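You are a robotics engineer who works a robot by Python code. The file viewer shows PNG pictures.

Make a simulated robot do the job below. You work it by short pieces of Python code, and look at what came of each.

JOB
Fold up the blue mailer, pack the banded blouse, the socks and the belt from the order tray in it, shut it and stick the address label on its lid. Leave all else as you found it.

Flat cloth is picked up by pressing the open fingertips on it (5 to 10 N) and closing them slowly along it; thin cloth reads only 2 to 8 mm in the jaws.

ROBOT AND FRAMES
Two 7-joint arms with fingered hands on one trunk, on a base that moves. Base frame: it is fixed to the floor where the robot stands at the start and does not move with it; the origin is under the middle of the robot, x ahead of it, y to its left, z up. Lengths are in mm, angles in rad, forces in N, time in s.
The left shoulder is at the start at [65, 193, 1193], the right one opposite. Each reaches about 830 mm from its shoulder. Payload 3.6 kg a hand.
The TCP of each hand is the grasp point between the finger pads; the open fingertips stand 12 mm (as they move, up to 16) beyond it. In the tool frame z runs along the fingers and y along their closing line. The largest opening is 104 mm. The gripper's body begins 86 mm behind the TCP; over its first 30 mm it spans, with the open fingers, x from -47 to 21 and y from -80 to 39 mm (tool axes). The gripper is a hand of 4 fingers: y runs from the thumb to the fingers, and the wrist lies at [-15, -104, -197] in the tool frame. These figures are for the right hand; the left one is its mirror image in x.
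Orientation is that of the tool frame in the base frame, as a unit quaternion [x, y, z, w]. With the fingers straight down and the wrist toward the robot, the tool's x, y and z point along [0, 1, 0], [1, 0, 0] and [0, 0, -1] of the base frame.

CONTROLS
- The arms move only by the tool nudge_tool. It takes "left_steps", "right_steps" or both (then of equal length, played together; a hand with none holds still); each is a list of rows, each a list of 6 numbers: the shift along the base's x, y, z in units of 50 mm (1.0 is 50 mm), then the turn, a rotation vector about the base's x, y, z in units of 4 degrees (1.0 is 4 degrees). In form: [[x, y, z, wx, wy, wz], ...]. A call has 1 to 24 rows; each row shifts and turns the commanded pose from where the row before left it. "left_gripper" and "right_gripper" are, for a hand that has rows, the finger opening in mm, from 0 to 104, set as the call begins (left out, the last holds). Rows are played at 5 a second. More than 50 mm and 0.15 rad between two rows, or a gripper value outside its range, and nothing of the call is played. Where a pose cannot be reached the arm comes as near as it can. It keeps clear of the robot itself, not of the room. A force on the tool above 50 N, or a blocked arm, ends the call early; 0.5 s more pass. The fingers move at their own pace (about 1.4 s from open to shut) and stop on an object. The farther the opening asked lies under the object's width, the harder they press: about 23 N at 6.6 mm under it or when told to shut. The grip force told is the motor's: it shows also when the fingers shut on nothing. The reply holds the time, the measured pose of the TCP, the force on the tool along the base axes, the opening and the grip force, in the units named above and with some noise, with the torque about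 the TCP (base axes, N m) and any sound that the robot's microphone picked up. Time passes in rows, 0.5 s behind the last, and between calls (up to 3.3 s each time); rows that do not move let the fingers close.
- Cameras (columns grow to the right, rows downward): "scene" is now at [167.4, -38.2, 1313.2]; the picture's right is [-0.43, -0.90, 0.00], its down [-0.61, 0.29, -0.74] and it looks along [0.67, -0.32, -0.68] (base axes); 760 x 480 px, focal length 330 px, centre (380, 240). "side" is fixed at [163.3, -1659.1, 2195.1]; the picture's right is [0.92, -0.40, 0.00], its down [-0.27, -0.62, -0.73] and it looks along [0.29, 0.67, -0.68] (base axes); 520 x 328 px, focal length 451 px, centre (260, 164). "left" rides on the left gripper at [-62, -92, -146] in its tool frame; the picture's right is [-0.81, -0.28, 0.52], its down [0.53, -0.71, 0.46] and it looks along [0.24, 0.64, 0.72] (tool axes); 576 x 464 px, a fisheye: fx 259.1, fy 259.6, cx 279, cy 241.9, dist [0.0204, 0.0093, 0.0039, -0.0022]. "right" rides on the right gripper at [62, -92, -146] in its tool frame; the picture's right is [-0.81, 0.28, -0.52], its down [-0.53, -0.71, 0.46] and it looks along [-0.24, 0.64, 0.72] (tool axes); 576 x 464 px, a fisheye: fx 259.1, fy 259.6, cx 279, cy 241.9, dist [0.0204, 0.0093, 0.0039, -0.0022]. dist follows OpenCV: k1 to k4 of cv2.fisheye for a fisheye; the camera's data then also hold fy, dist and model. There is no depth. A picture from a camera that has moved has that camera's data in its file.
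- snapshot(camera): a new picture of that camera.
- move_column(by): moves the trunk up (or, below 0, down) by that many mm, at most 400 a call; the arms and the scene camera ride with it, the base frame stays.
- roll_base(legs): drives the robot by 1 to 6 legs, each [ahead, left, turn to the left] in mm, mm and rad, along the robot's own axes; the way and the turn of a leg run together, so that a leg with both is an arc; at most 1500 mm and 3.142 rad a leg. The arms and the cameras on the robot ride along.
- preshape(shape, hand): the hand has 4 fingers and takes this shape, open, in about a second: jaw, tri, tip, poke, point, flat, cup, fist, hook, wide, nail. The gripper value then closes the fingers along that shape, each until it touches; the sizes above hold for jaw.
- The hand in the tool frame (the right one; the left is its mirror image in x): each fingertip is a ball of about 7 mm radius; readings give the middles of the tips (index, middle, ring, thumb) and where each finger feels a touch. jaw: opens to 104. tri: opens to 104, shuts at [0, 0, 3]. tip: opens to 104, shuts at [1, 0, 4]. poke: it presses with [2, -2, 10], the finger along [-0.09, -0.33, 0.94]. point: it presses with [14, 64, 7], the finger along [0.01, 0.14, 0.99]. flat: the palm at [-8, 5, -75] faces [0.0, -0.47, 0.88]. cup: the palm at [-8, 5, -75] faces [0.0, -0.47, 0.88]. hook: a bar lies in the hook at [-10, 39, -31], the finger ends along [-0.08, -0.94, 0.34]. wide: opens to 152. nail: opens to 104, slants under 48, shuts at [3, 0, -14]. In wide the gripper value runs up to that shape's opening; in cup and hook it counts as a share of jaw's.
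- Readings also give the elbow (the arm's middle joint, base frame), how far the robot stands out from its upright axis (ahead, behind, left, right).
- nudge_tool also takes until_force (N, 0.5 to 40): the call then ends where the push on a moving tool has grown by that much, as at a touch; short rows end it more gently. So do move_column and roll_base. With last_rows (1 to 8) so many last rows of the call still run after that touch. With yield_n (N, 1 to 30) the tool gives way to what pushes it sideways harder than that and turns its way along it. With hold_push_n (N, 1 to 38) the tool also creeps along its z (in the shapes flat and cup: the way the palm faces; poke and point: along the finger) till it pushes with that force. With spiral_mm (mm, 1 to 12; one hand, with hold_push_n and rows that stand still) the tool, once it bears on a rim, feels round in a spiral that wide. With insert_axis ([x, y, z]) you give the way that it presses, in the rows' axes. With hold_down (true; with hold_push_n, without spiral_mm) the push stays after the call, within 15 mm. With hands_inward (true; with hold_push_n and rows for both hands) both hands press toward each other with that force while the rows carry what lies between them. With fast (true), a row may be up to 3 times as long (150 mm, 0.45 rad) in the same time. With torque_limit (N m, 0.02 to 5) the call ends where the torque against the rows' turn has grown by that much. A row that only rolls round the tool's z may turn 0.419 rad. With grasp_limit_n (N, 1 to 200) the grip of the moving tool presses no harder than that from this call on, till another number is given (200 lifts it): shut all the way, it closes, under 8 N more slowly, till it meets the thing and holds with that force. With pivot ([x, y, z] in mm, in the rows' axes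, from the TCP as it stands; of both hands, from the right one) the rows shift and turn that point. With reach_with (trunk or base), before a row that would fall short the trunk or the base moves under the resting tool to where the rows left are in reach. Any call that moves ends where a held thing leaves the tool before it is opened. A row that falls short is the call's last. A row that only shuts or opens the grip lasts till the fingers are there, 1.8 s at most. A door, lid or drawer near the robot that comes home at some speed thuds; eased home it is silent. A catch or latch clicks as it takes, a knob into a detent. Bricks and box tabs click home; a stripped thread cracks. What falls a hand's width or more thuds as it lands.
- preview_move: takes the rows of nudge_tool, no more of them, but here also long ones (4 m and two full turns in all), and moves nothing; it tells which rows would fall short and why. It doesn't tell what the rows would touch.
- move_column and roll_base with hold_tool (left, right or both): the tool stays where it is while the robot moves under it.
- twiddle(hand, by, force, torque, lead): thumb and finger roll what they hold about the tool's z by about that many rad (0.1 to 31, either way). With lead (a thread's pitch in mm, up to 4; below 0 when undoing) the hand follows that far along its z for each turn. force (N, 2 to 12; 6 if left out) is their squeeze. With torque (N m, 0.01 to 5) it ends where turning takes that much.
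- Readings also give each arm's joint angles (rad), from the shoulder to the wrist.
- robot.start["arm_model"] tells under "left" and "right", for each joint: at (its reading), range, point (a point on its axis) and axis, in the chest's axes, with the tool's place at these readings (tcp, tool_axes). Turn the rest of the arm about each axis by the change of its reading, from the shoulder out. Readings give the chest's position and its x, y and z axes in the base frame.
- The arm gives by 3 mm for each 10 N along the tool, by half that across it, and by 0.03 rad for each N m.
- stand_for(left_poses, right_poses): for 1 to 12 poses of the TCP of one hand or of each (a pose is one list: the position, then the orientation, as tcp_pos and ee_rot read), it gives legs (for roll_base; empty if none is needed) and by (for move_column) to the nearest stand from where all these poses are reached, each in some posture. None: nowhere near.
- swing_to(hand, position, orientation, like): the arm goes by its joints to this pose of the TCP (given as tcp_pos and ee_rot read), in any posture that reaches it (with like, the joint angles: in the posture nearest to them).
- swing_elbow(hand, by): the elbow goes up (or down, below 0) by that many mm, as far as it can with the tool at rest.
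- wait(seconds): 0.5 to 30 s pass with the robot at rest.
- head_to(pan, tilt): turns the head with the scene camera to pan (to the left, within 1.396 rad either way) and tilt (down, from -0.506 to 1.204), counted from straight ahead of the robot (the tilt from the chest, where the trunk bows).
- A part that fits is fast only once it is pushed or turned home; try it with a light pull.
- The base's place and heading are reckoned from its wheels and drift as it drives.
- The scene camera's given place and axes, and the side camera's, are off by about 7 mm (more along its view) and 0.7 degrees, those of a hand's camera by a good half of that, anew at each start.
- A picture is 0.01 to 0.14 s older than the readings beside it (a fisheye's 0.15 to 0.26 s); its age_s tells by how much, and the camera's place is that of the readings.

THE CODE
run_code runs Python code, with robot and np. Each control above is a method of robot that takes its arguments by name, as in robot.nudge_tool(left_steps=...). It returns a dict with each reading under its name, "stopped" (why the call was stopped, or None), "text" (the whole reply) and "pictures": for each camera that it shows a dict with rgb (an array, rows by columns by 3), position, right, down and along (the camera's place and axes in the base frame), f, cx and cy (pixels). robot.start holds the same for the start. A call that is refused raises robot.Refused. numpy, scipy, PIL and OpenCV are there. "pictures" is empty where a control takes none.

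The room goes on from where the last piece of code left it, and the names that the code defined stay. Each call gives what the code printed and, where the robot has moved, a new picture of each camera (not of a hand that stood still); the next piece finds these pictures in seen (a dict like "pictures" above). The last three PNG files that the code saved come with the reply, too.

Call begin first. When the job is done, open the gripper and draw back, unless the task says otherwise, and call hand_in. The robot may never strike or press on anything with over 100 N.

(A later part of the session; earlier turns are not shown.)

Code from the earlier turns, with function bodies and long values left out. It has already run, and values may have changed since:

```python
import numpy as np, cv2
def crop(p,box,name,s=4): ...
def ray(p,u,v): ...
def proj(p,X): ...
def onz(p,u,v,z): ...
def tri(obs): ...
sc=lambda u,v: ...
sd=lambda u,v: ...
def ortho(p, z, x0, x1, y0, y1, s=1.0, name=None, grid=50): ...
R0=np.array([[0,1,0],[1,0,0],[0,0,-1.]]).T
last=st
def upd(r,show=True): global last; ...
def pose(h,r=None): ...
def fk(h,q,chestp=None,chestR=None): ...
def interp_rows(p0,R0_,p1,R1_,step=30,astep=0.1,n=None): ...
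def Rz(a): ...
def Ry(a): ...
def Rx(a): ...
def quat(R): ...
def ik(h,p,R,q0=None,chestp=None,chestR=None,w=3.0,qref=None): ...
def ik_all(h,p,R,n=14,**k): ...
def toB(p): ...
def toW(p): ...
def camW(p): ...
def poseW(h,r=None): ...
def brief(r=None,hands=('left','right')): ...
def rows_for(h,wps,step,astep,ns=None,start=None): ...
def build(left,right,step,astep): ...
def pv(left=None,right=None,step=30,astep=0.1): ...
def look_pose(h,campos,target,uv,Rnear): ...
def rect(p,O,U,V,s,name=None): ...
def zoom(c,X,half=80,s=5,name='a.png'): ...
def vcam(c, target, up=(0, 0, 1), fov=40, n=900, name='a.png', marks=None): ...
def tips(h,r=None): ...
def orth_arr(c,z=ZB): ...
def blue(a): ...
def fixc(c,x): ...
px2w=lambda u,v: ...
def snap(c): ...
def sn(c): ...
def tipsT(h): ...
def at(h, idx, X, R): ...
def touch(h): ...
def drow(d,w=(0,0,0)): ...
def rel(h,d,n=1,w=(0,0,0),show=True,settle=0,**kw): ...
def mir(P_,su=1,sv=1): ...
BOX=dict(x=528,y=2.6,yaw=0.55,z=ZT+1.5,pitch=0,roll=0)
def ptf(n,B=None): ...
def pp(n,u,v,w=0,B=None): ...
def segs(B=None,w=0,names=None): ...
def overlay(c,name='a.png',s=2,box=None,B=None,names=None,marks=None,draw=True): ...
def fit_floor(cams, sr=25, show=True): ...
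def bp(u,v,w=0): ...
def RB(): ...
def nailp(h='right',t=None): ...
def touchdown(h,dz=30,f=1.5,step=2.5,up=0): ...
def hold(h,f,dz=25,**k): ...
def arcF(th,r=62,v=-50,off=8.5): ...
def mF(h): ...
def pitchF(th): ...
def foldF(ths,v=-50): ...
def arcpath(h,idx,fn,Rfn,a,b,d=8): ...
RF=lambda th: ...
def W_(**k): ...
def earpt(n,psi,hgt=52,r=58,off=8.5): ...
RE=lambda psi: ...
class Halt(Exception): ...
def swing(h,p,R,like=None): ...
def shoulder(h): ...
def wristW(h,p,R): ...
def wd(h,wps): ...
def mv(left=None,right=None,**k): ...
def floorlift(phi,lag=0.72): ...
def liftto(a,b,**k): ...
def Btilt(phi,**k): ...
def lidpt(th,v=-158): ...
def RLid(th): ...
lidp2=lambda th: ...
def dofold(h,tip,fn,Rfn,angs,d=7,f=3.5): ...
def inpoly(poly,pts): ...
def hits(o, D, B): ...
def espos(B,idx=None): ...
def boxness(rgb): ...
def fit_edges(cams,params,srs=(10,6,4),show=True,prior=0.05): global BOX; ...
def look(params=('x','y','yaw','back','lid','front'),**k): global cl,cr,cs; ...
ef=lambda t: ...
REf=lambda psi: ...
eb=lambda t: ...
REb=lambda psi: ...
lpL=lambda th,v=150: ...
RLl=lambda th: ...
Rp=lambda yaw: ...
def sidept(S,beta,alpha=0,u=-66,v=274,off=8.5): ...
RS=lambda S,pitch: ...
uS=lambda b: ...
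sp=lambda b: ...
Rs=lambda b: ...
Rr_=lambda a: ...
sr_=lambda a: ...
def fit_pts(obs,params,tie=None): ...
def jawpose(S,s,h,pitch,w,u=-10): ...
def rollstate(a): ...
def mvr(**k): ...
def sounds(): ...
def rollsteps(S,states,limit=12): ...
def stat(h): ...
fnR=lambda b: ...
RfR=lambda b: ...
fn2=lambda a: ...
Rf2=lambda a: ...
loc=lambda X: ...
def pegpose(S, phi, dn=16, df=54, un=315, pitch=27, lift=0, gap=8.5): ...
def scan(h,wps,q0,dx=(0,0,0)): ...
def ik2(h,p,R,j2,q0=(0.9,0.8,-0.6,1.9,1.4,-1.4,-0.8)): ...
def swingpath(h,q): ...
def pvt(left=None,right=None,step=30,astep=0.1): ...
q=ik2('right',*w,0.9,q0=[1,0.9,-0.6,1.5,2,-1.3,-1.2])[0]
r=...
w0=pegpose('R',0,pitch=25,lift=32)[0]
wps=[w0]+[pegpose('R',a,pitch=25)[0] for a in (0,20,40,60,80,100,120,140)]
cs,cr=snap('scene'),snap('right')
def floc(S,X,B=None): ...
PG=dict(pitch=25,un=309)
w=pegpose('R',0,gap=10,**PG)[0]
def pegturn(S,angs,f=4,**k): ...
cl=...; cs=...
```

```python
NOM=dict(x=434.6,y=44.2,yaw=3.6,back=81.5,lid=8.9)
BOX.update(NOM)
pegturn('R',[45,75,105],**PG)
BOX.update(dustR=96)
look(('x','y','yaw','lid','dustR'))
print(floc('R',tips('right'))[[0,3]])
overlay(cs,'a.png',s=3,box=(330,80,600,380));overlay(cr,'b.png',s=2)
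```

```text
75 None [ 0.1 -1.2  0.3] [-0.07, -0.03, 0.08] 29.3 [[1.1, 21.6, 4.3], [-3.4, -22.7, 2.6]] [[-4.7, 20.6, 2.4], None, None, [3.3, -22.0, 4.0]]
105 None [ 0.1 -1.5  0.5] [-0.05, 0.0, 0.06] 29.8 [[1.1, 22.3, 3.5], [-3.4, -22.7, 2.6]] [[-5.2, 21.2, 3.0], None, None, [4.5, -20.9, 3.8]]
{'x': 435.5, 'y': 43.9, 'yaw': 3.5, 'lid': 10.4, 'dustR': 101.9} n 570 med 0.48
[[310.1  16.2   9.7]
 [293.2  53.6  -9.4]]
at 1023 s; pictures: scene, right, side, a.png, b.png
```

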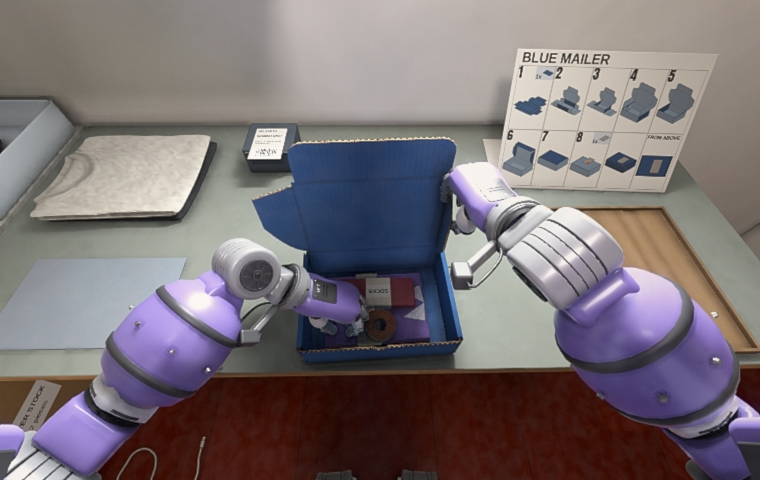

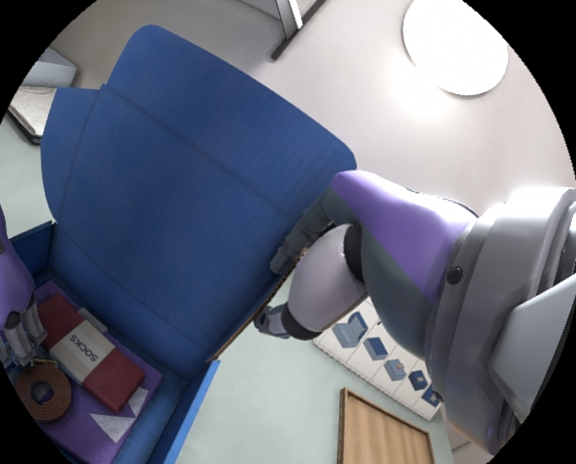

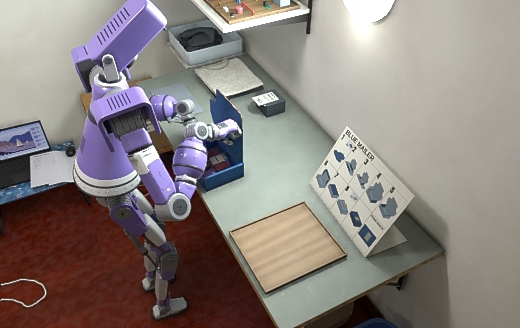

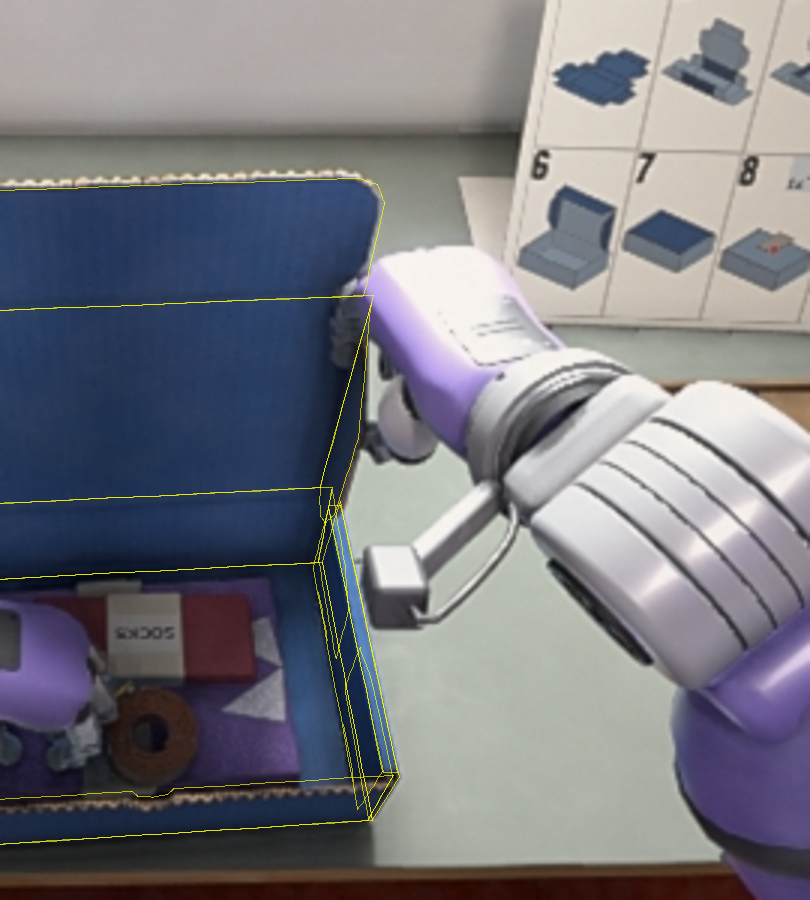

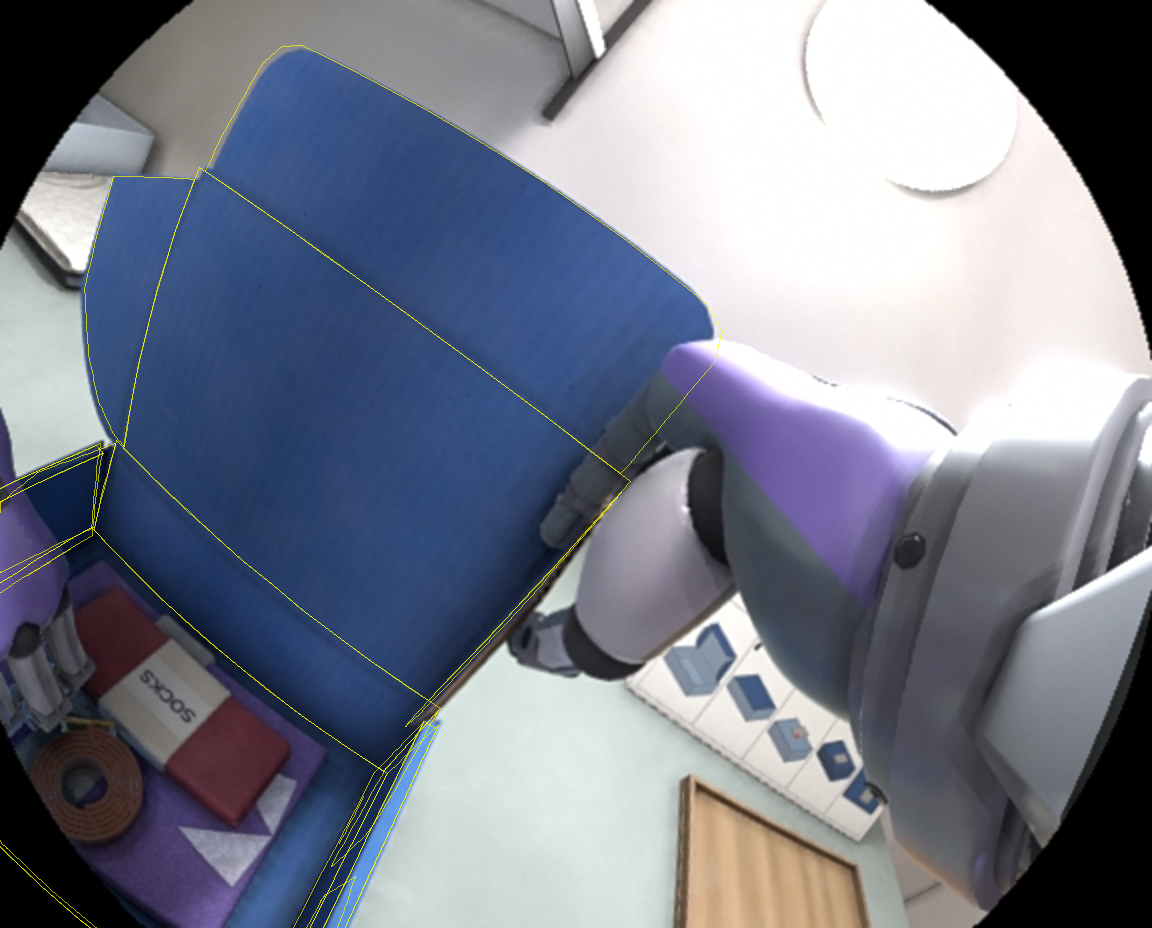

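```python
BOX.update(NOM)
pegturn('R',[105,124],**PG)
BOX.update(dustR=118);look(('x','y','yaw','lid','dustR'))
BOX.update(NOM)
pegturn('R',[124,78],**PG)
BOX.update(dustR=82);look(('x','y','yaw','lid','dustR'))
print(floc('R',tips('right'))[[0,3]])
overlay(cs,'a.png',s=3,box=(330,80,600,380));overlay(cr,'b.png',s=2)
```

```text
124 None [-0.5 -1.1  1.8] [-0.03, 0.04, 0.06] 29.8 [[1.1, 22.3, 3.5], [-1.7, -22.9, 2.4]] [[-2.4, 31.8, -14.2], None, None, [4.0, -21.2, 4.3]]
{'x': 435.6, 'y': 43.8, 'yaw': 3.6, 'lid': 9.0, 'dustR': 121.5} n 487 med 0.51
78 None [ 0.   0.9 -0. ] [0.0, 0.02, 0.01] 29.8 [[1.1, 23.4, 3.7], [0.2, -22.4, 3.5]] [[-5.1, 19.6, 3.8], None, None, [6.9, -19.7, 4.2]]
{'x': 435.5, 'y': 44.3, 'yaw': 3.7, 'lid': 9.4, 'dustR': 79.6} n 619 med 0.66
[[308.8  15.1   9.2]
 [290.3  52.6  -9.5]]
at 1027 s; pictures: scene, right, side, a.png, b.png
```

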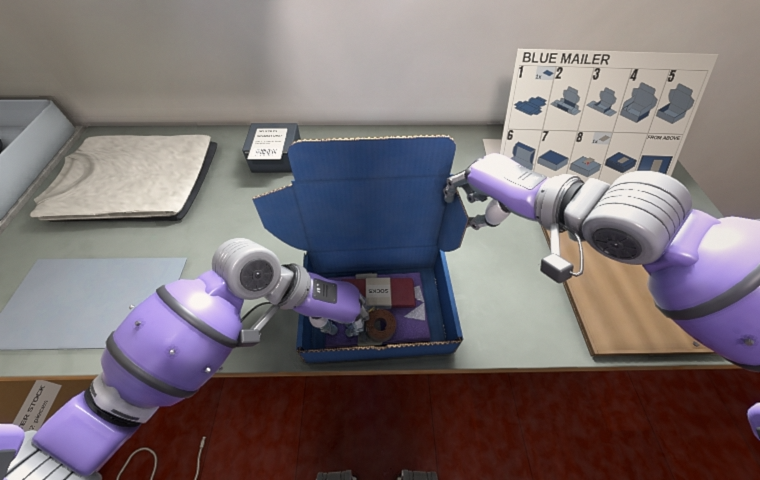

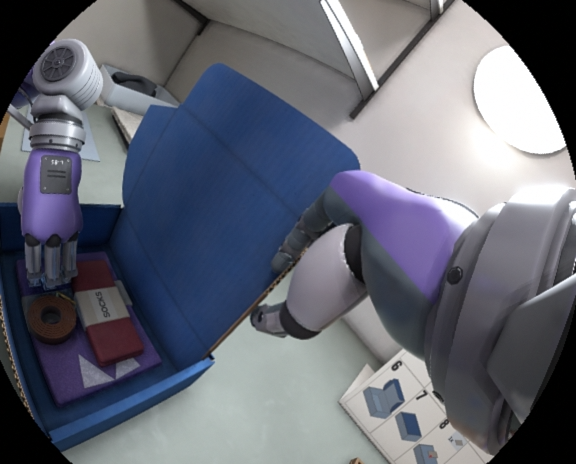

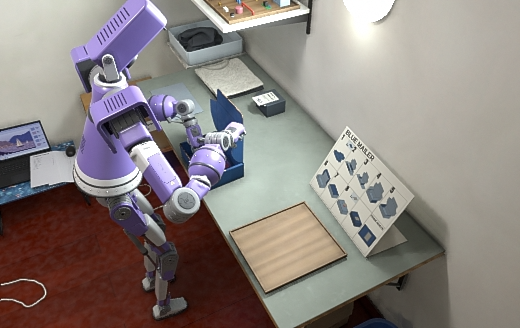

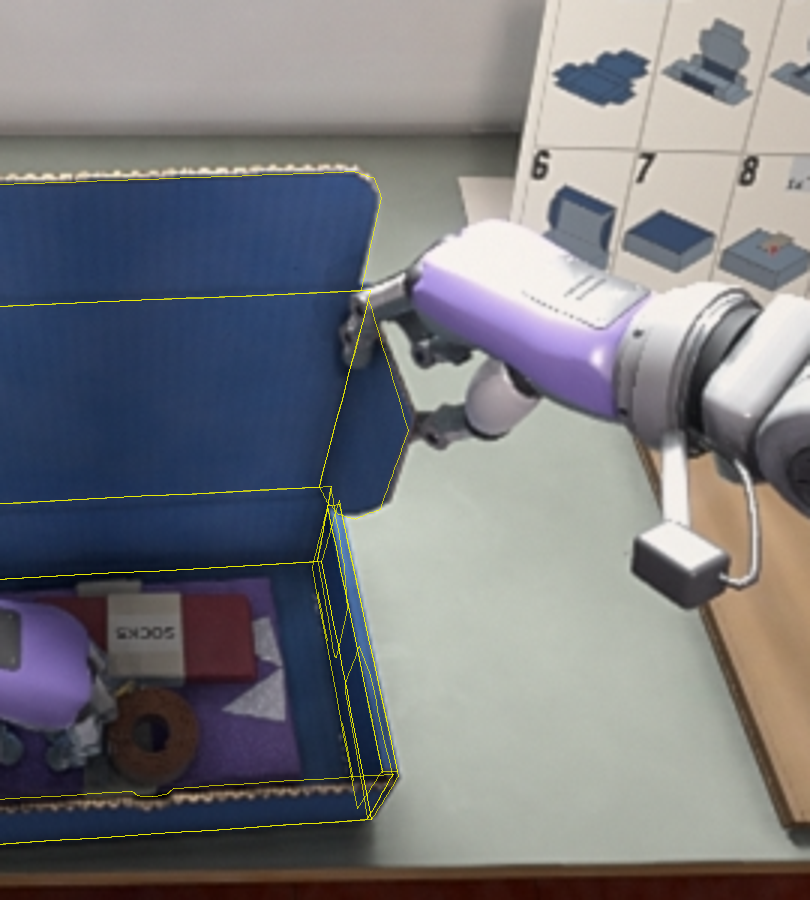

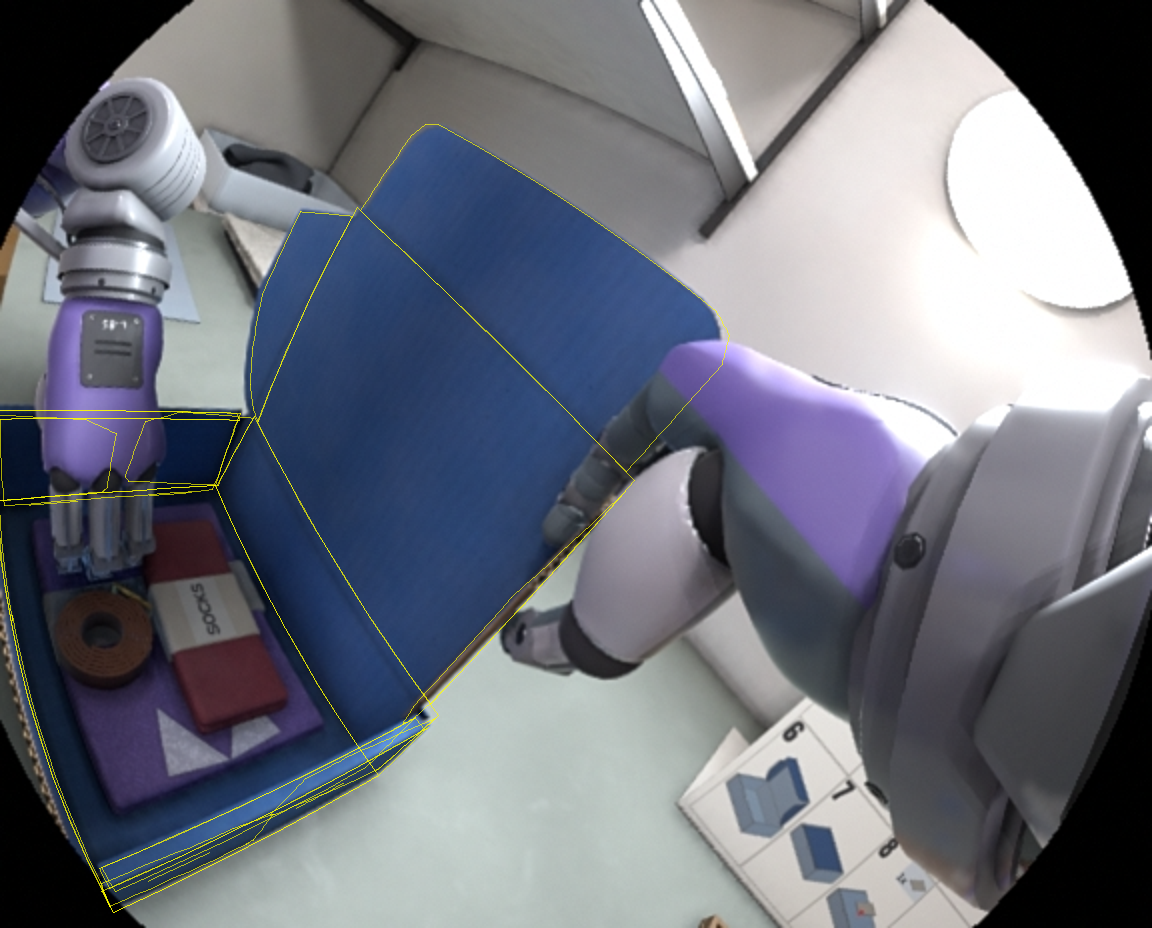

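```python
BOX.update(NOM)
PG2=dict(pitch=32,un=310,dn=21,df=56)
print(pegpose('R',78,**PG2)[1],wd('right',[pegpose('R',a,**PG2)[0] for a in (78,100,110,120,138)]))
pvt(right=[pegpose('R',a,**PG2)[0] for a in (78,90,100,110,120,138)])
mvr(right=pegpose('R',76,**PG2)[0],step=3,astep=0.03,show=False)
pegturn('R',[76,120,137],**PG2)
BOX.update(dustR=132);look(('x','y','yaw','lid','dustR'));print(floc('R',tips('right'))[[0,3]])
BOX.update(NOM)
pegturn('R',[137,90,80],**PG2)
BOX.update(dustR=85);look(('x','y','yaw','lid','dustR'))
print(floc('R',tips('right'))[[0,3]])
overlay(cs,'a.png',s=3,box=(330,80,600,380))
```

```text
31.281315920468593 [317. 271. 267. 274. 311.]
120 None [-0.1 -0.6  0.5] [-0.09, 0.02, 0.05] 30.0 [[1.2, 22.6, 3.8], [-1.7, -24.1, 3.2]] [[-4.7, 28.8, -11.6], None, None, [3.6, -21.9, 5.6]]
137 None [-0.3 -1.8  0.3] [-0.05, 0.03, 0.07] 29.6 [[1.2, 22.6, 3.8], [-2.4, -23.6, 2.9]] [[-4.0, 29.8, -14.1], None, None, [4.1, -20.8, 4.0]]
{'x': 435.5, 'y': 43.7, 'yaw': 3.7, 'lid': 9.7, 'dustR': 133.9} n 427 med 0.53
[[309.3  21.6   9.5]
 [286.2  56.9  -9.6]]
90 None [0.2 0.5 0.2] [-0.03, 0.0, 0.03] 29.6 [[1.2, 22.6, 3.8], [0.0, -22.6, 2.2]] [[-5.2, 29.1, -14.5], None, None, [6.3, -19.9, 5.7]]
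80 None [ 0.1  1.1 -0.1] [-0.02, -0.01, 0.04] 30.3 [[-0.2, 22.8, 4.1], [0.4, -23.4, 2.6]] [[-5.2, 29.8, -15.8], None, None, None]
{'x': 434.9, 'y': 44.1, 'yaw': 3.7, 'lid': 9.6, 'dustR': 82.2} n 599 med 0.46
[[309.8  19.7   6. ]
 [287.4  55.8 -12.3]]
at 1037 s; pictures: scene, right, side, a.png
```

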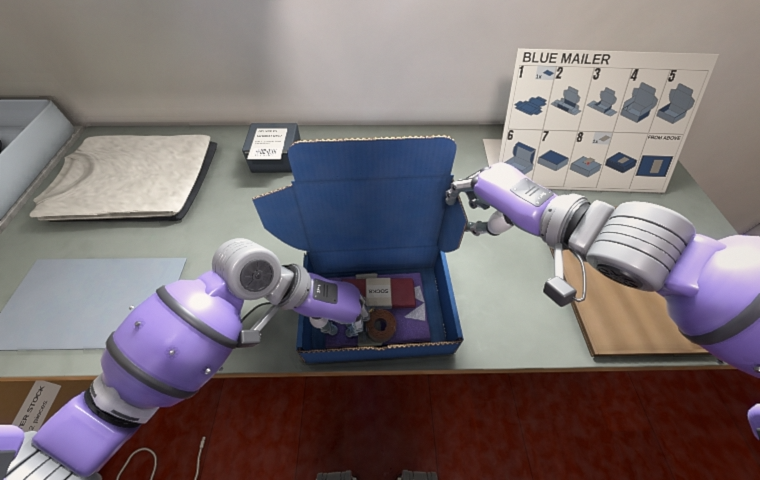

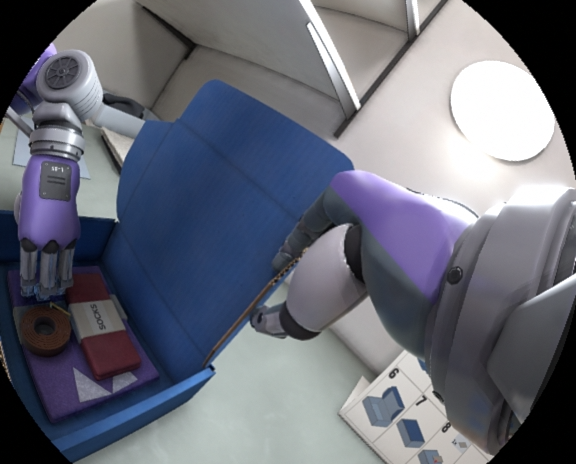

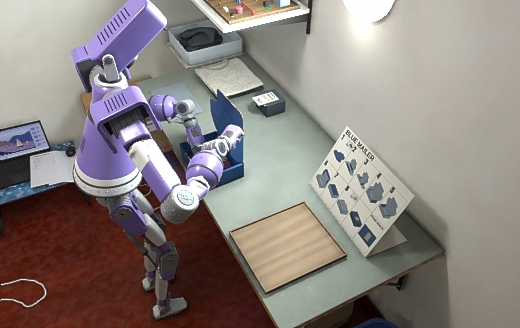

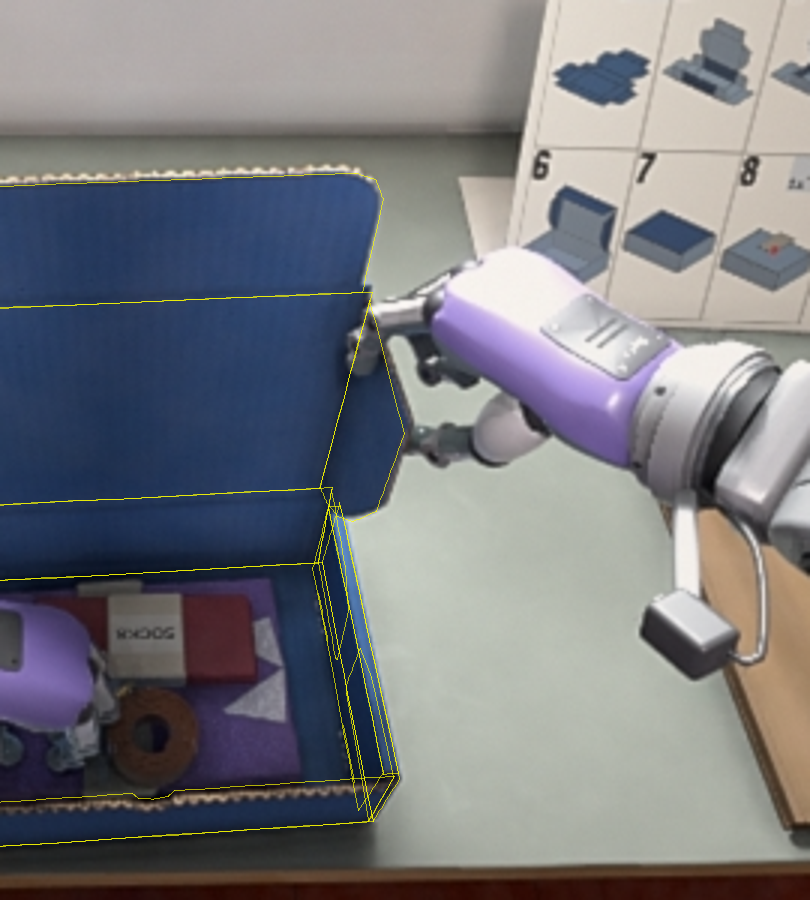

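```python
BOX.update(NOM)
w=pegpose('R',84,gap=9.5,**PG2)[0];w=(w[0]+RB()@np.array([0,1.5,0]),w[1])
mvr(right=w,step=3,astep=0.03,show=False,settle=1);print(touch('right'))
mvr(right=[(w[0]+[0,0,38],w[1]),(w[0]+[-70,-130,45],Rz(25)@w[1])],step=10,show=False,settle=1);print(touch('right'))
BOX.update(dustR=85);look(('x','y','yaw','lid','dustR'))
fit_edges([cs,cl,cr],['x','y','yaw','back','lid','dustR','tuck','front'])
overlay(cs,'a.png',s=3,box=(330,80,600,380));overlay(cr,'b.png',s=2)
```

```text
None
None
{'x': 435.5, 'y': 44.0, 'yaw': 3.7, 'lid': 9.7, 'dustR': 88.0} n 733 med 0.52
{'x': 435.6, 'y': 43.9, 'yaw': 3.7, 'back': 84.5, 'lid': 5.0, 'dustR': 89.6, 'tuck': -0.4, 'front': 92.7} n 716 med 0.52
at 1043 s; pictures: scene, right, side, a.png, b.png
```

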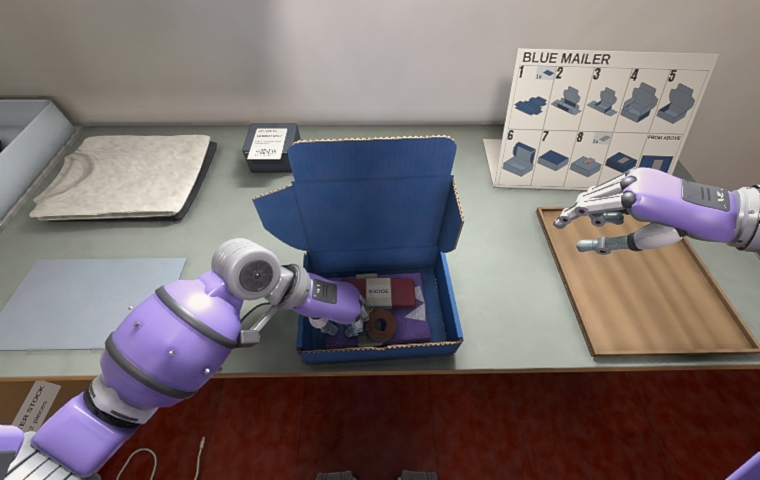

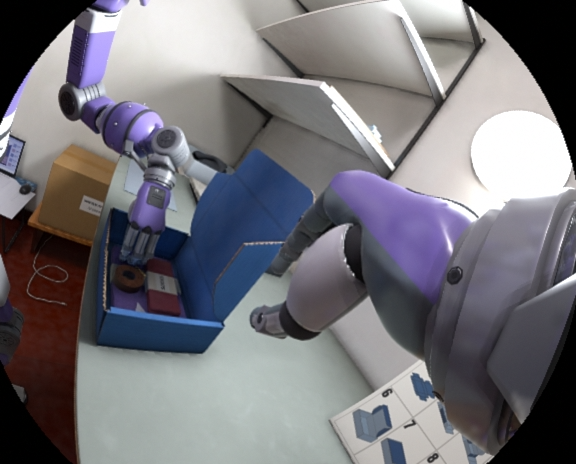

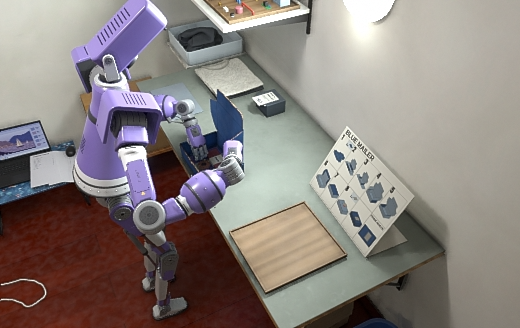

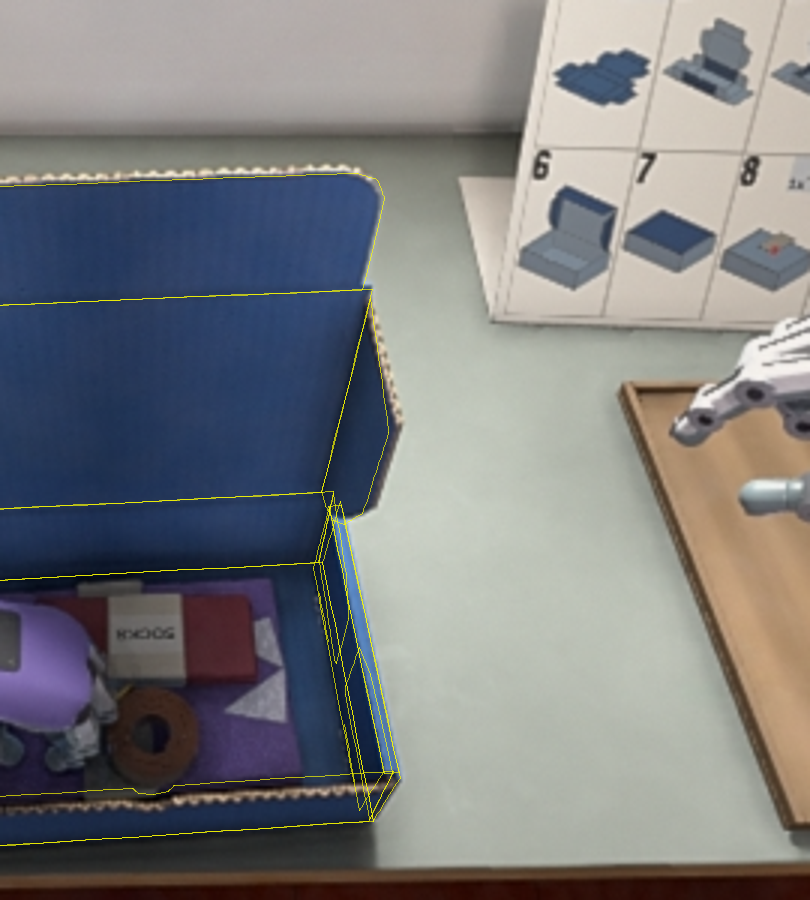

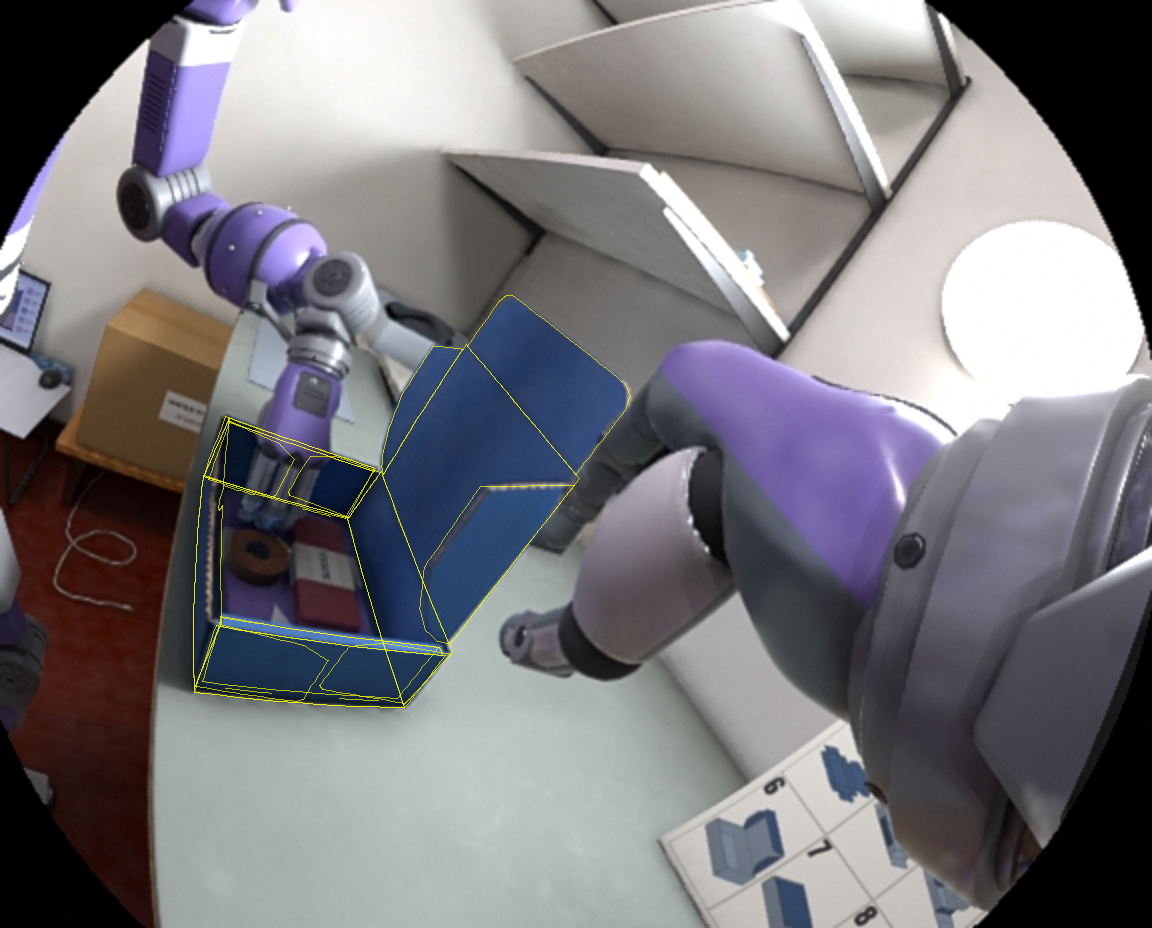

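```python
BOX.update(dustR=86,front=88,back=84.5,lid=5.0,tuck=-1)
p,R=poseW('left')
wl=[(p+[0,0,25],R),(p+[0,10,105],R),(np.array([400,290,1010]),Rz(-85)@Ry(-15)@R0)];pvt(left=wl)
mvr(left=wl,step=20,show=False)
upd(robot.preshape(shape='jaw',hand='right'),False)
Rh=RB()@Rz(90)@R0
wps=[(np.array([400,-160,1000]),Rz(88)@Ry(-12)@R0),(bp(-44,-70,125),Rh)];print(wd('right',wps));pvt(right=wps+[(bp(-44,-68,28),Rh)])
mv(right=wps,step=22,show=False,rg=14,settle=1);print(last['right_joint angles'],toW(last['right_elbow']))
look(('x','y','yaw'));ortho(cs,840,320,540,-110,200,3,'a.png');ortho(cr,840,320,540,-110,200,3,'b.png')
```

```text
[366. 351.]
[0.569, 0.714, -0.693, 2.098, 1.262, -1.363, -0.723] [ 225.  -340.2 1084.9]
{'x': 435.5, 'y': 45.6, 'yaw': 3.3} n 741 med 0.53
at 1051 s; pictures: scene, right, left, side, a.png, b.png
```

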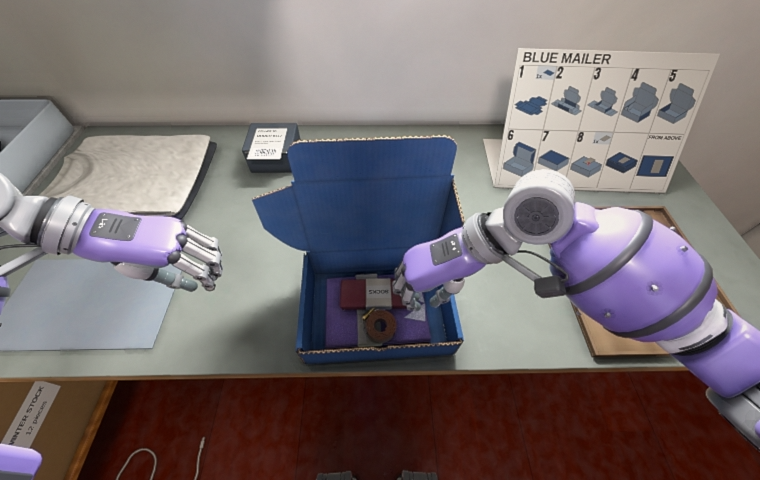

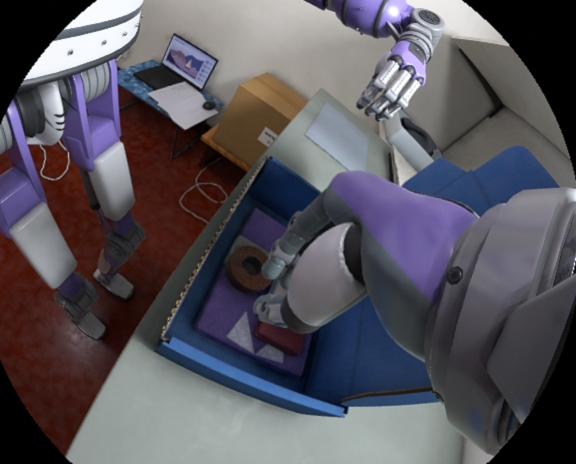

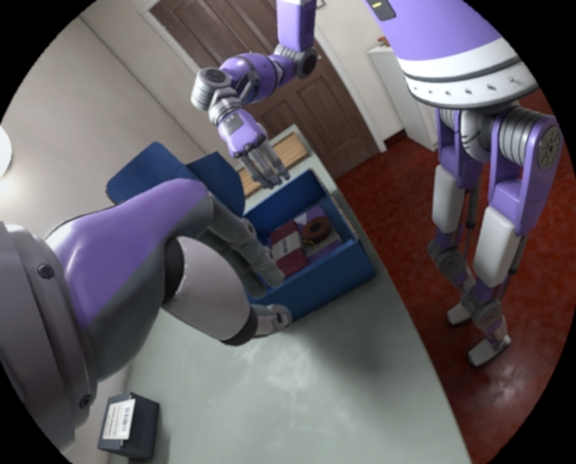

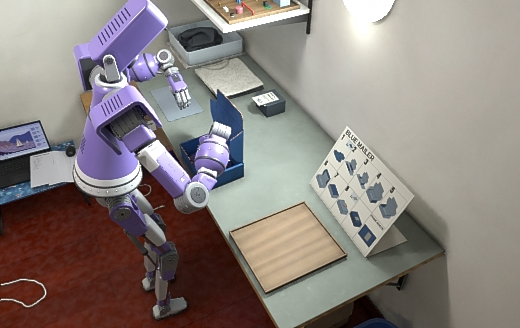

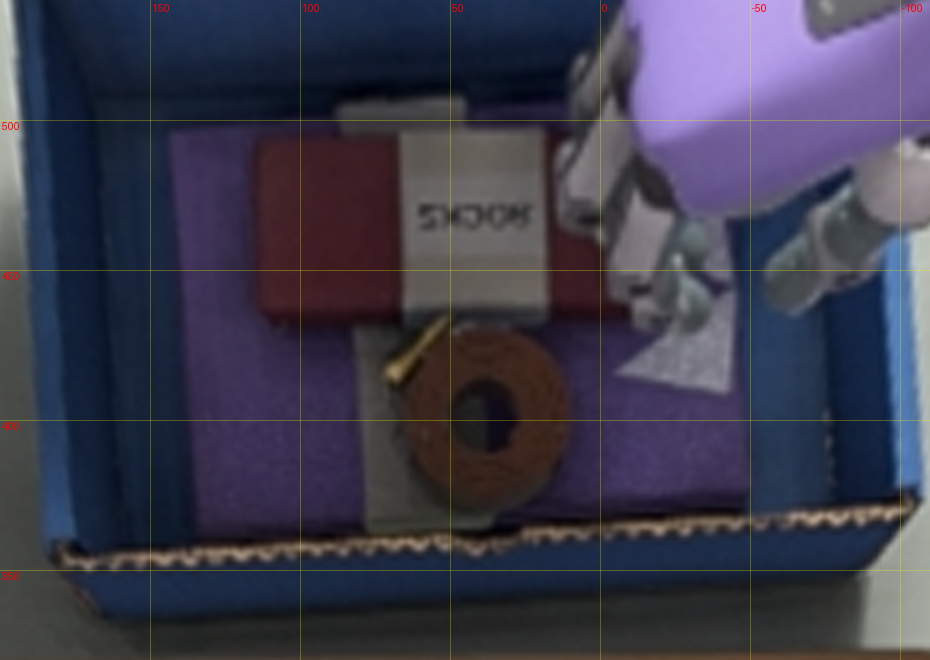

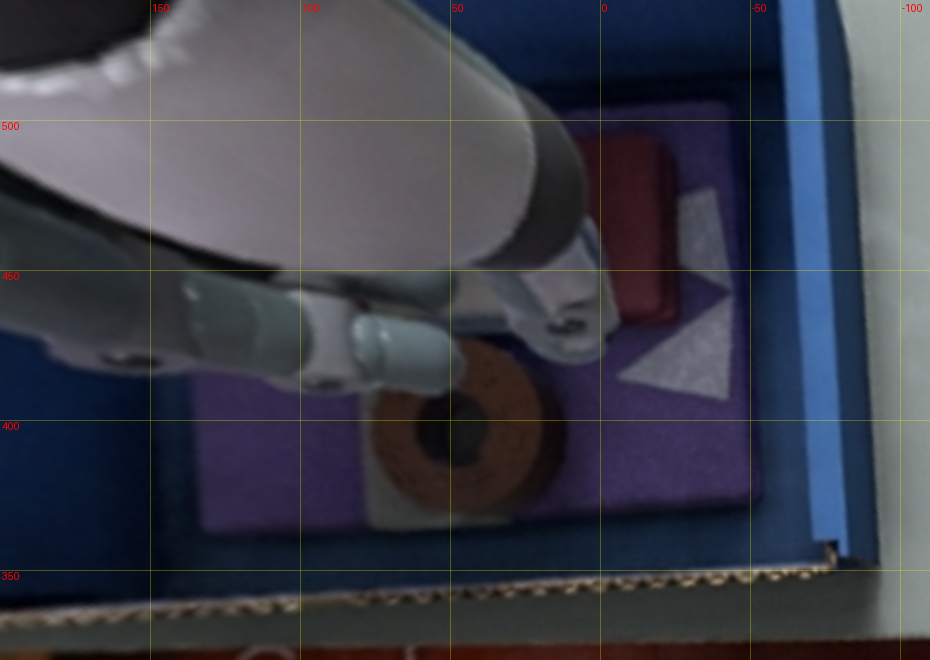

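```python
mv(right=(bp(-43,-70,45),Rh),step=15,show=False,until_force=2);print(last['stopped'],touch('right'))
assert not last['stopped']
hold('right',14);print(touch('right'),loc(tips('right')))
upd(robot.preshape(shape='tip',hand='left'),False)
rel('left',[0,0,0],4,show=False,left_gripper=31.0,grasp_limit_n=200);print(tipsT('left'))
look(('x','y','yaw'));fit_edges([cs,cl,cr],['x','y','yaw','lid','dustL'])
NOM={k:BOX[k] for k in ('x','y','yaw','back','lid')};dl0=BOX['dustL']
w0=pegpose('L',dl0,pitch=25,lift=36,gap=10,un=309)[0]
wa=(np.array([440,270,1090]),Rz(-92)@Ry(-25)@R0)
wps=[wa,w0]+[pegpose('L',a,**PG)[0] for a in (0,20,40,60,80)]+[pegpose('L',a,**PG2)[0] for a in (100,110,120,137)]
print(wd('left',wps));pvt(left=wps)
mv(left=wa,step=22,show=False)
mv(left=w0,step=18,show=False,until_force=2,settle=2);print(last['stopped'],last['left_joint angles'])
cs=snap('scene');print(floc('L',tips('left')))
vcam(cs,pp('dustL',320,150),fov=25,name='a.png',marks=[pp('dustL',333,120),pp('dustL',308,186)])
```

```text
None None
right holds [399.  -27.1 850. ] [-1.8 -1.1 12.8]
[None, None, None, [3.8, -17.5, 12.6]] [[-46.6 -56.5  25.7]
 [-29.7 -56.1  26.3]
 [-14.1 -54.8  28.5]
 [-40.5 -85.3  26.2]]
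[[  0.3  22.5   3.6]
 [  8.3  -3.4 -47.2]
 [ 25.1  -7.  -54.8]
 [ -0.6 -23.3   3.6]]
{'x': 435.5, 'y': 45.2, 'yaw': 3.8} n 697 med 0.95
{'x': 436.8, 'y': 45.2, 'yaw': 3.5, 'lid': 5.3, 'dustL': 2.4} n 718 med 1.11
[422. 526. 532. 470. 401. 334. 279. 254. 256. 269. 311.]
None [1.04, 0.614, -0.555, 1.215, 1.958, -1.838, -1.426]
[[343.3  16.8   9.2]
 [378.4  52.8 -18.8]
 [383.8  50.7 -36.7]
 [323.9  53.8  -9.4]]
at 1069 s; pictures: scene, right, left, side, a.png
```

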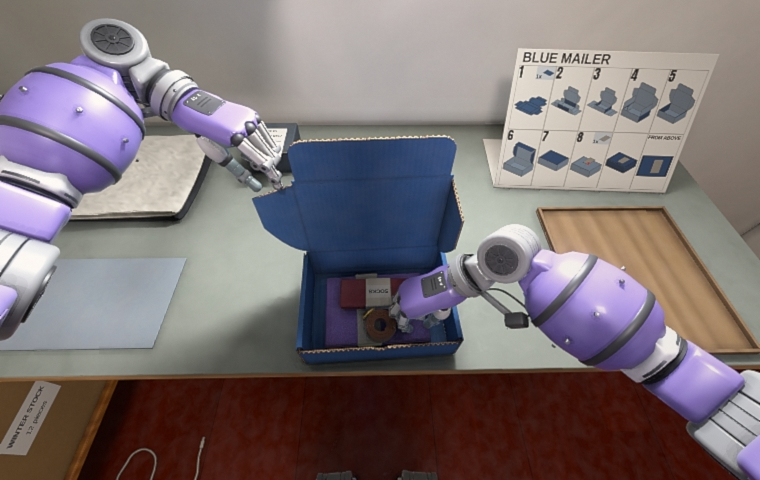

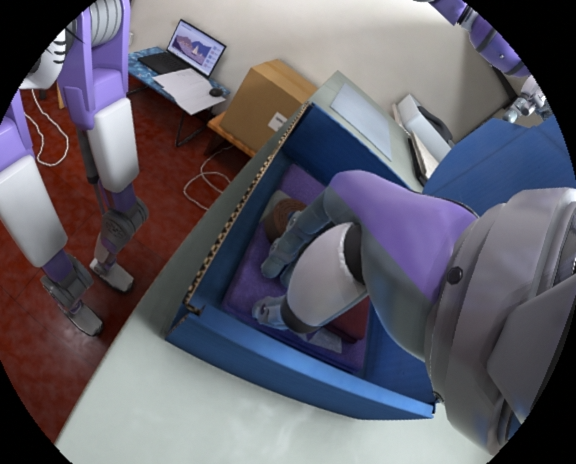

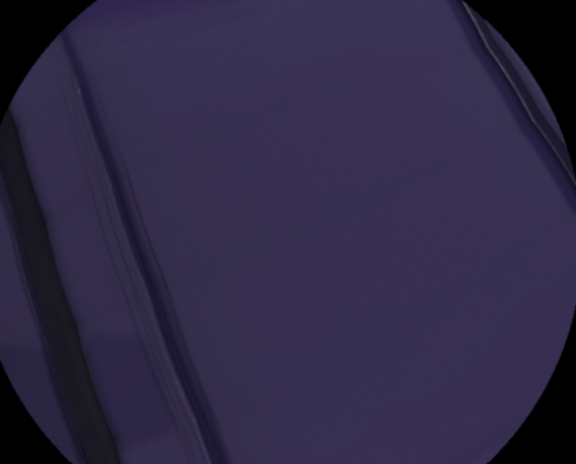

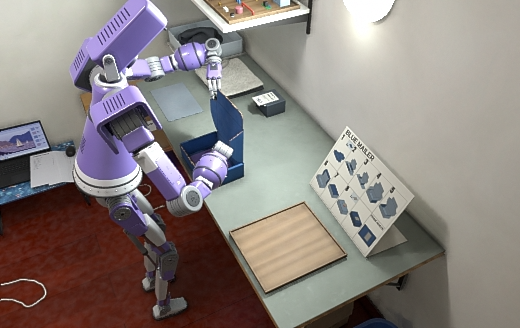

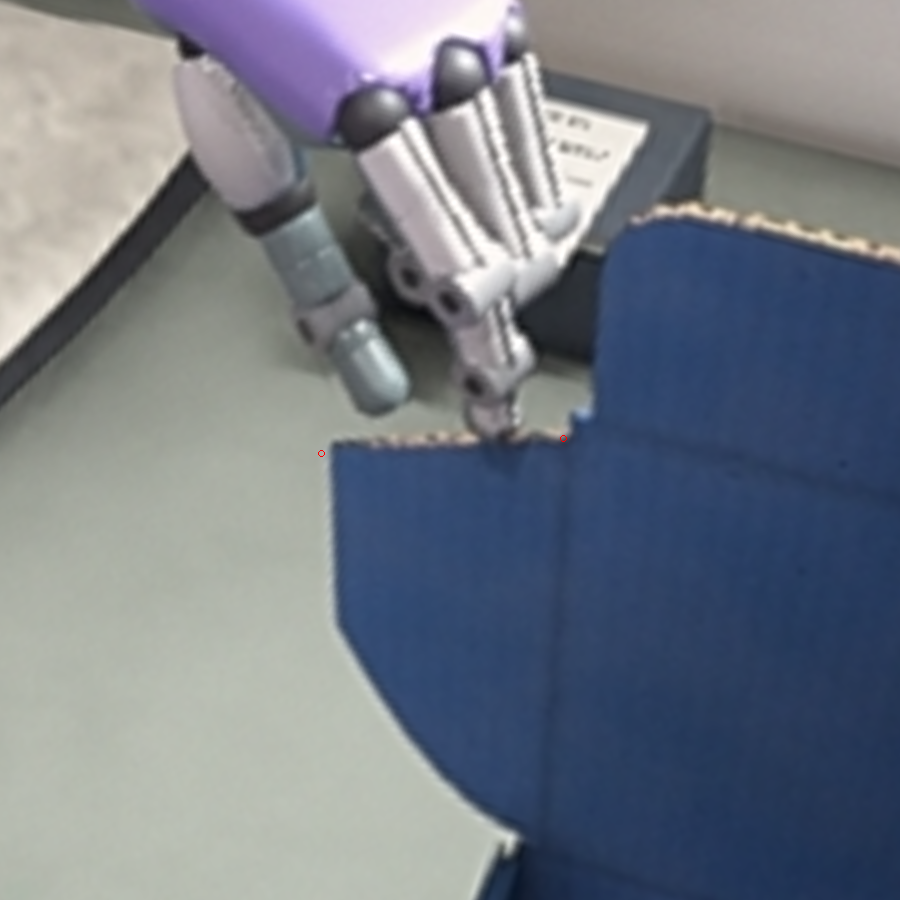

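```python
NOM.update(y=44.2);BOX.update(NOM);BOX.update(dustL=0)
w=pegpose('L',0,gap=10,**PG)[0]
mv(left=(w[0]+[0,0,25],w[1]),step=8,show=False,until_force=2)
mv(left=w,step=5,show=False,until_force=2,settle=2);print(last['stopped'],touch('left'),mF('left'));print(floc('L',tips('left'))[[0,3]])
assert not last['stopped']
pegturn('L',[0,20,45,76],**PG)
BOX.update(dustL=70);look(('x','y','yaw','lid','dustL'));print(floc('L',tips('left'))[[0,3]])
overlay(cs,'a.png',s=3,box=(170,80,440,380))
```

```text
None None [ 0.   0.  -0.2]
[[309.1  15.1   6. ]
 [289.9  52.2 -12.8]]
20 None [0.9 0.8 0.6] [0.03, -0.03, -0.1] 27.2 [[-0.1, 23.1, 4.5], [1.3, -25.2, 2.8]] [[3.9, 20.5, 3.0], None, None, [-5.7, -22.1, 3.4]]
45 None [0.1 1.5 2.4] [0.1, 0.02, -0.09] 32.2 [[-0.1, 21.4, 3.4], [-1.2, -24.6, 3.3]] [[5.1, 21.7, 2.8], None, None, [-6.3, -22.0, 4.4]]
76 None [0.1 1.1 0.8] [0.07, -0.03, -0.1] 29.5 [[-0.1, 20.7, 4.1], [4.3, -20.5, 2.1]] [[5.4, 19.1, 2.9], None, None, [-1.8, -20.4, 2.6]]
{'x': 436.3, 'y': 45.5, 'yaw': 3.5, 'lid': 6.4, 'dustL': 71.3} n 727 med 1.34
[[308.8  12.7   7.1]
 [293.5  47.4  -9.6]]
at 1078 s; pictures: scene, left, side, a.png
```

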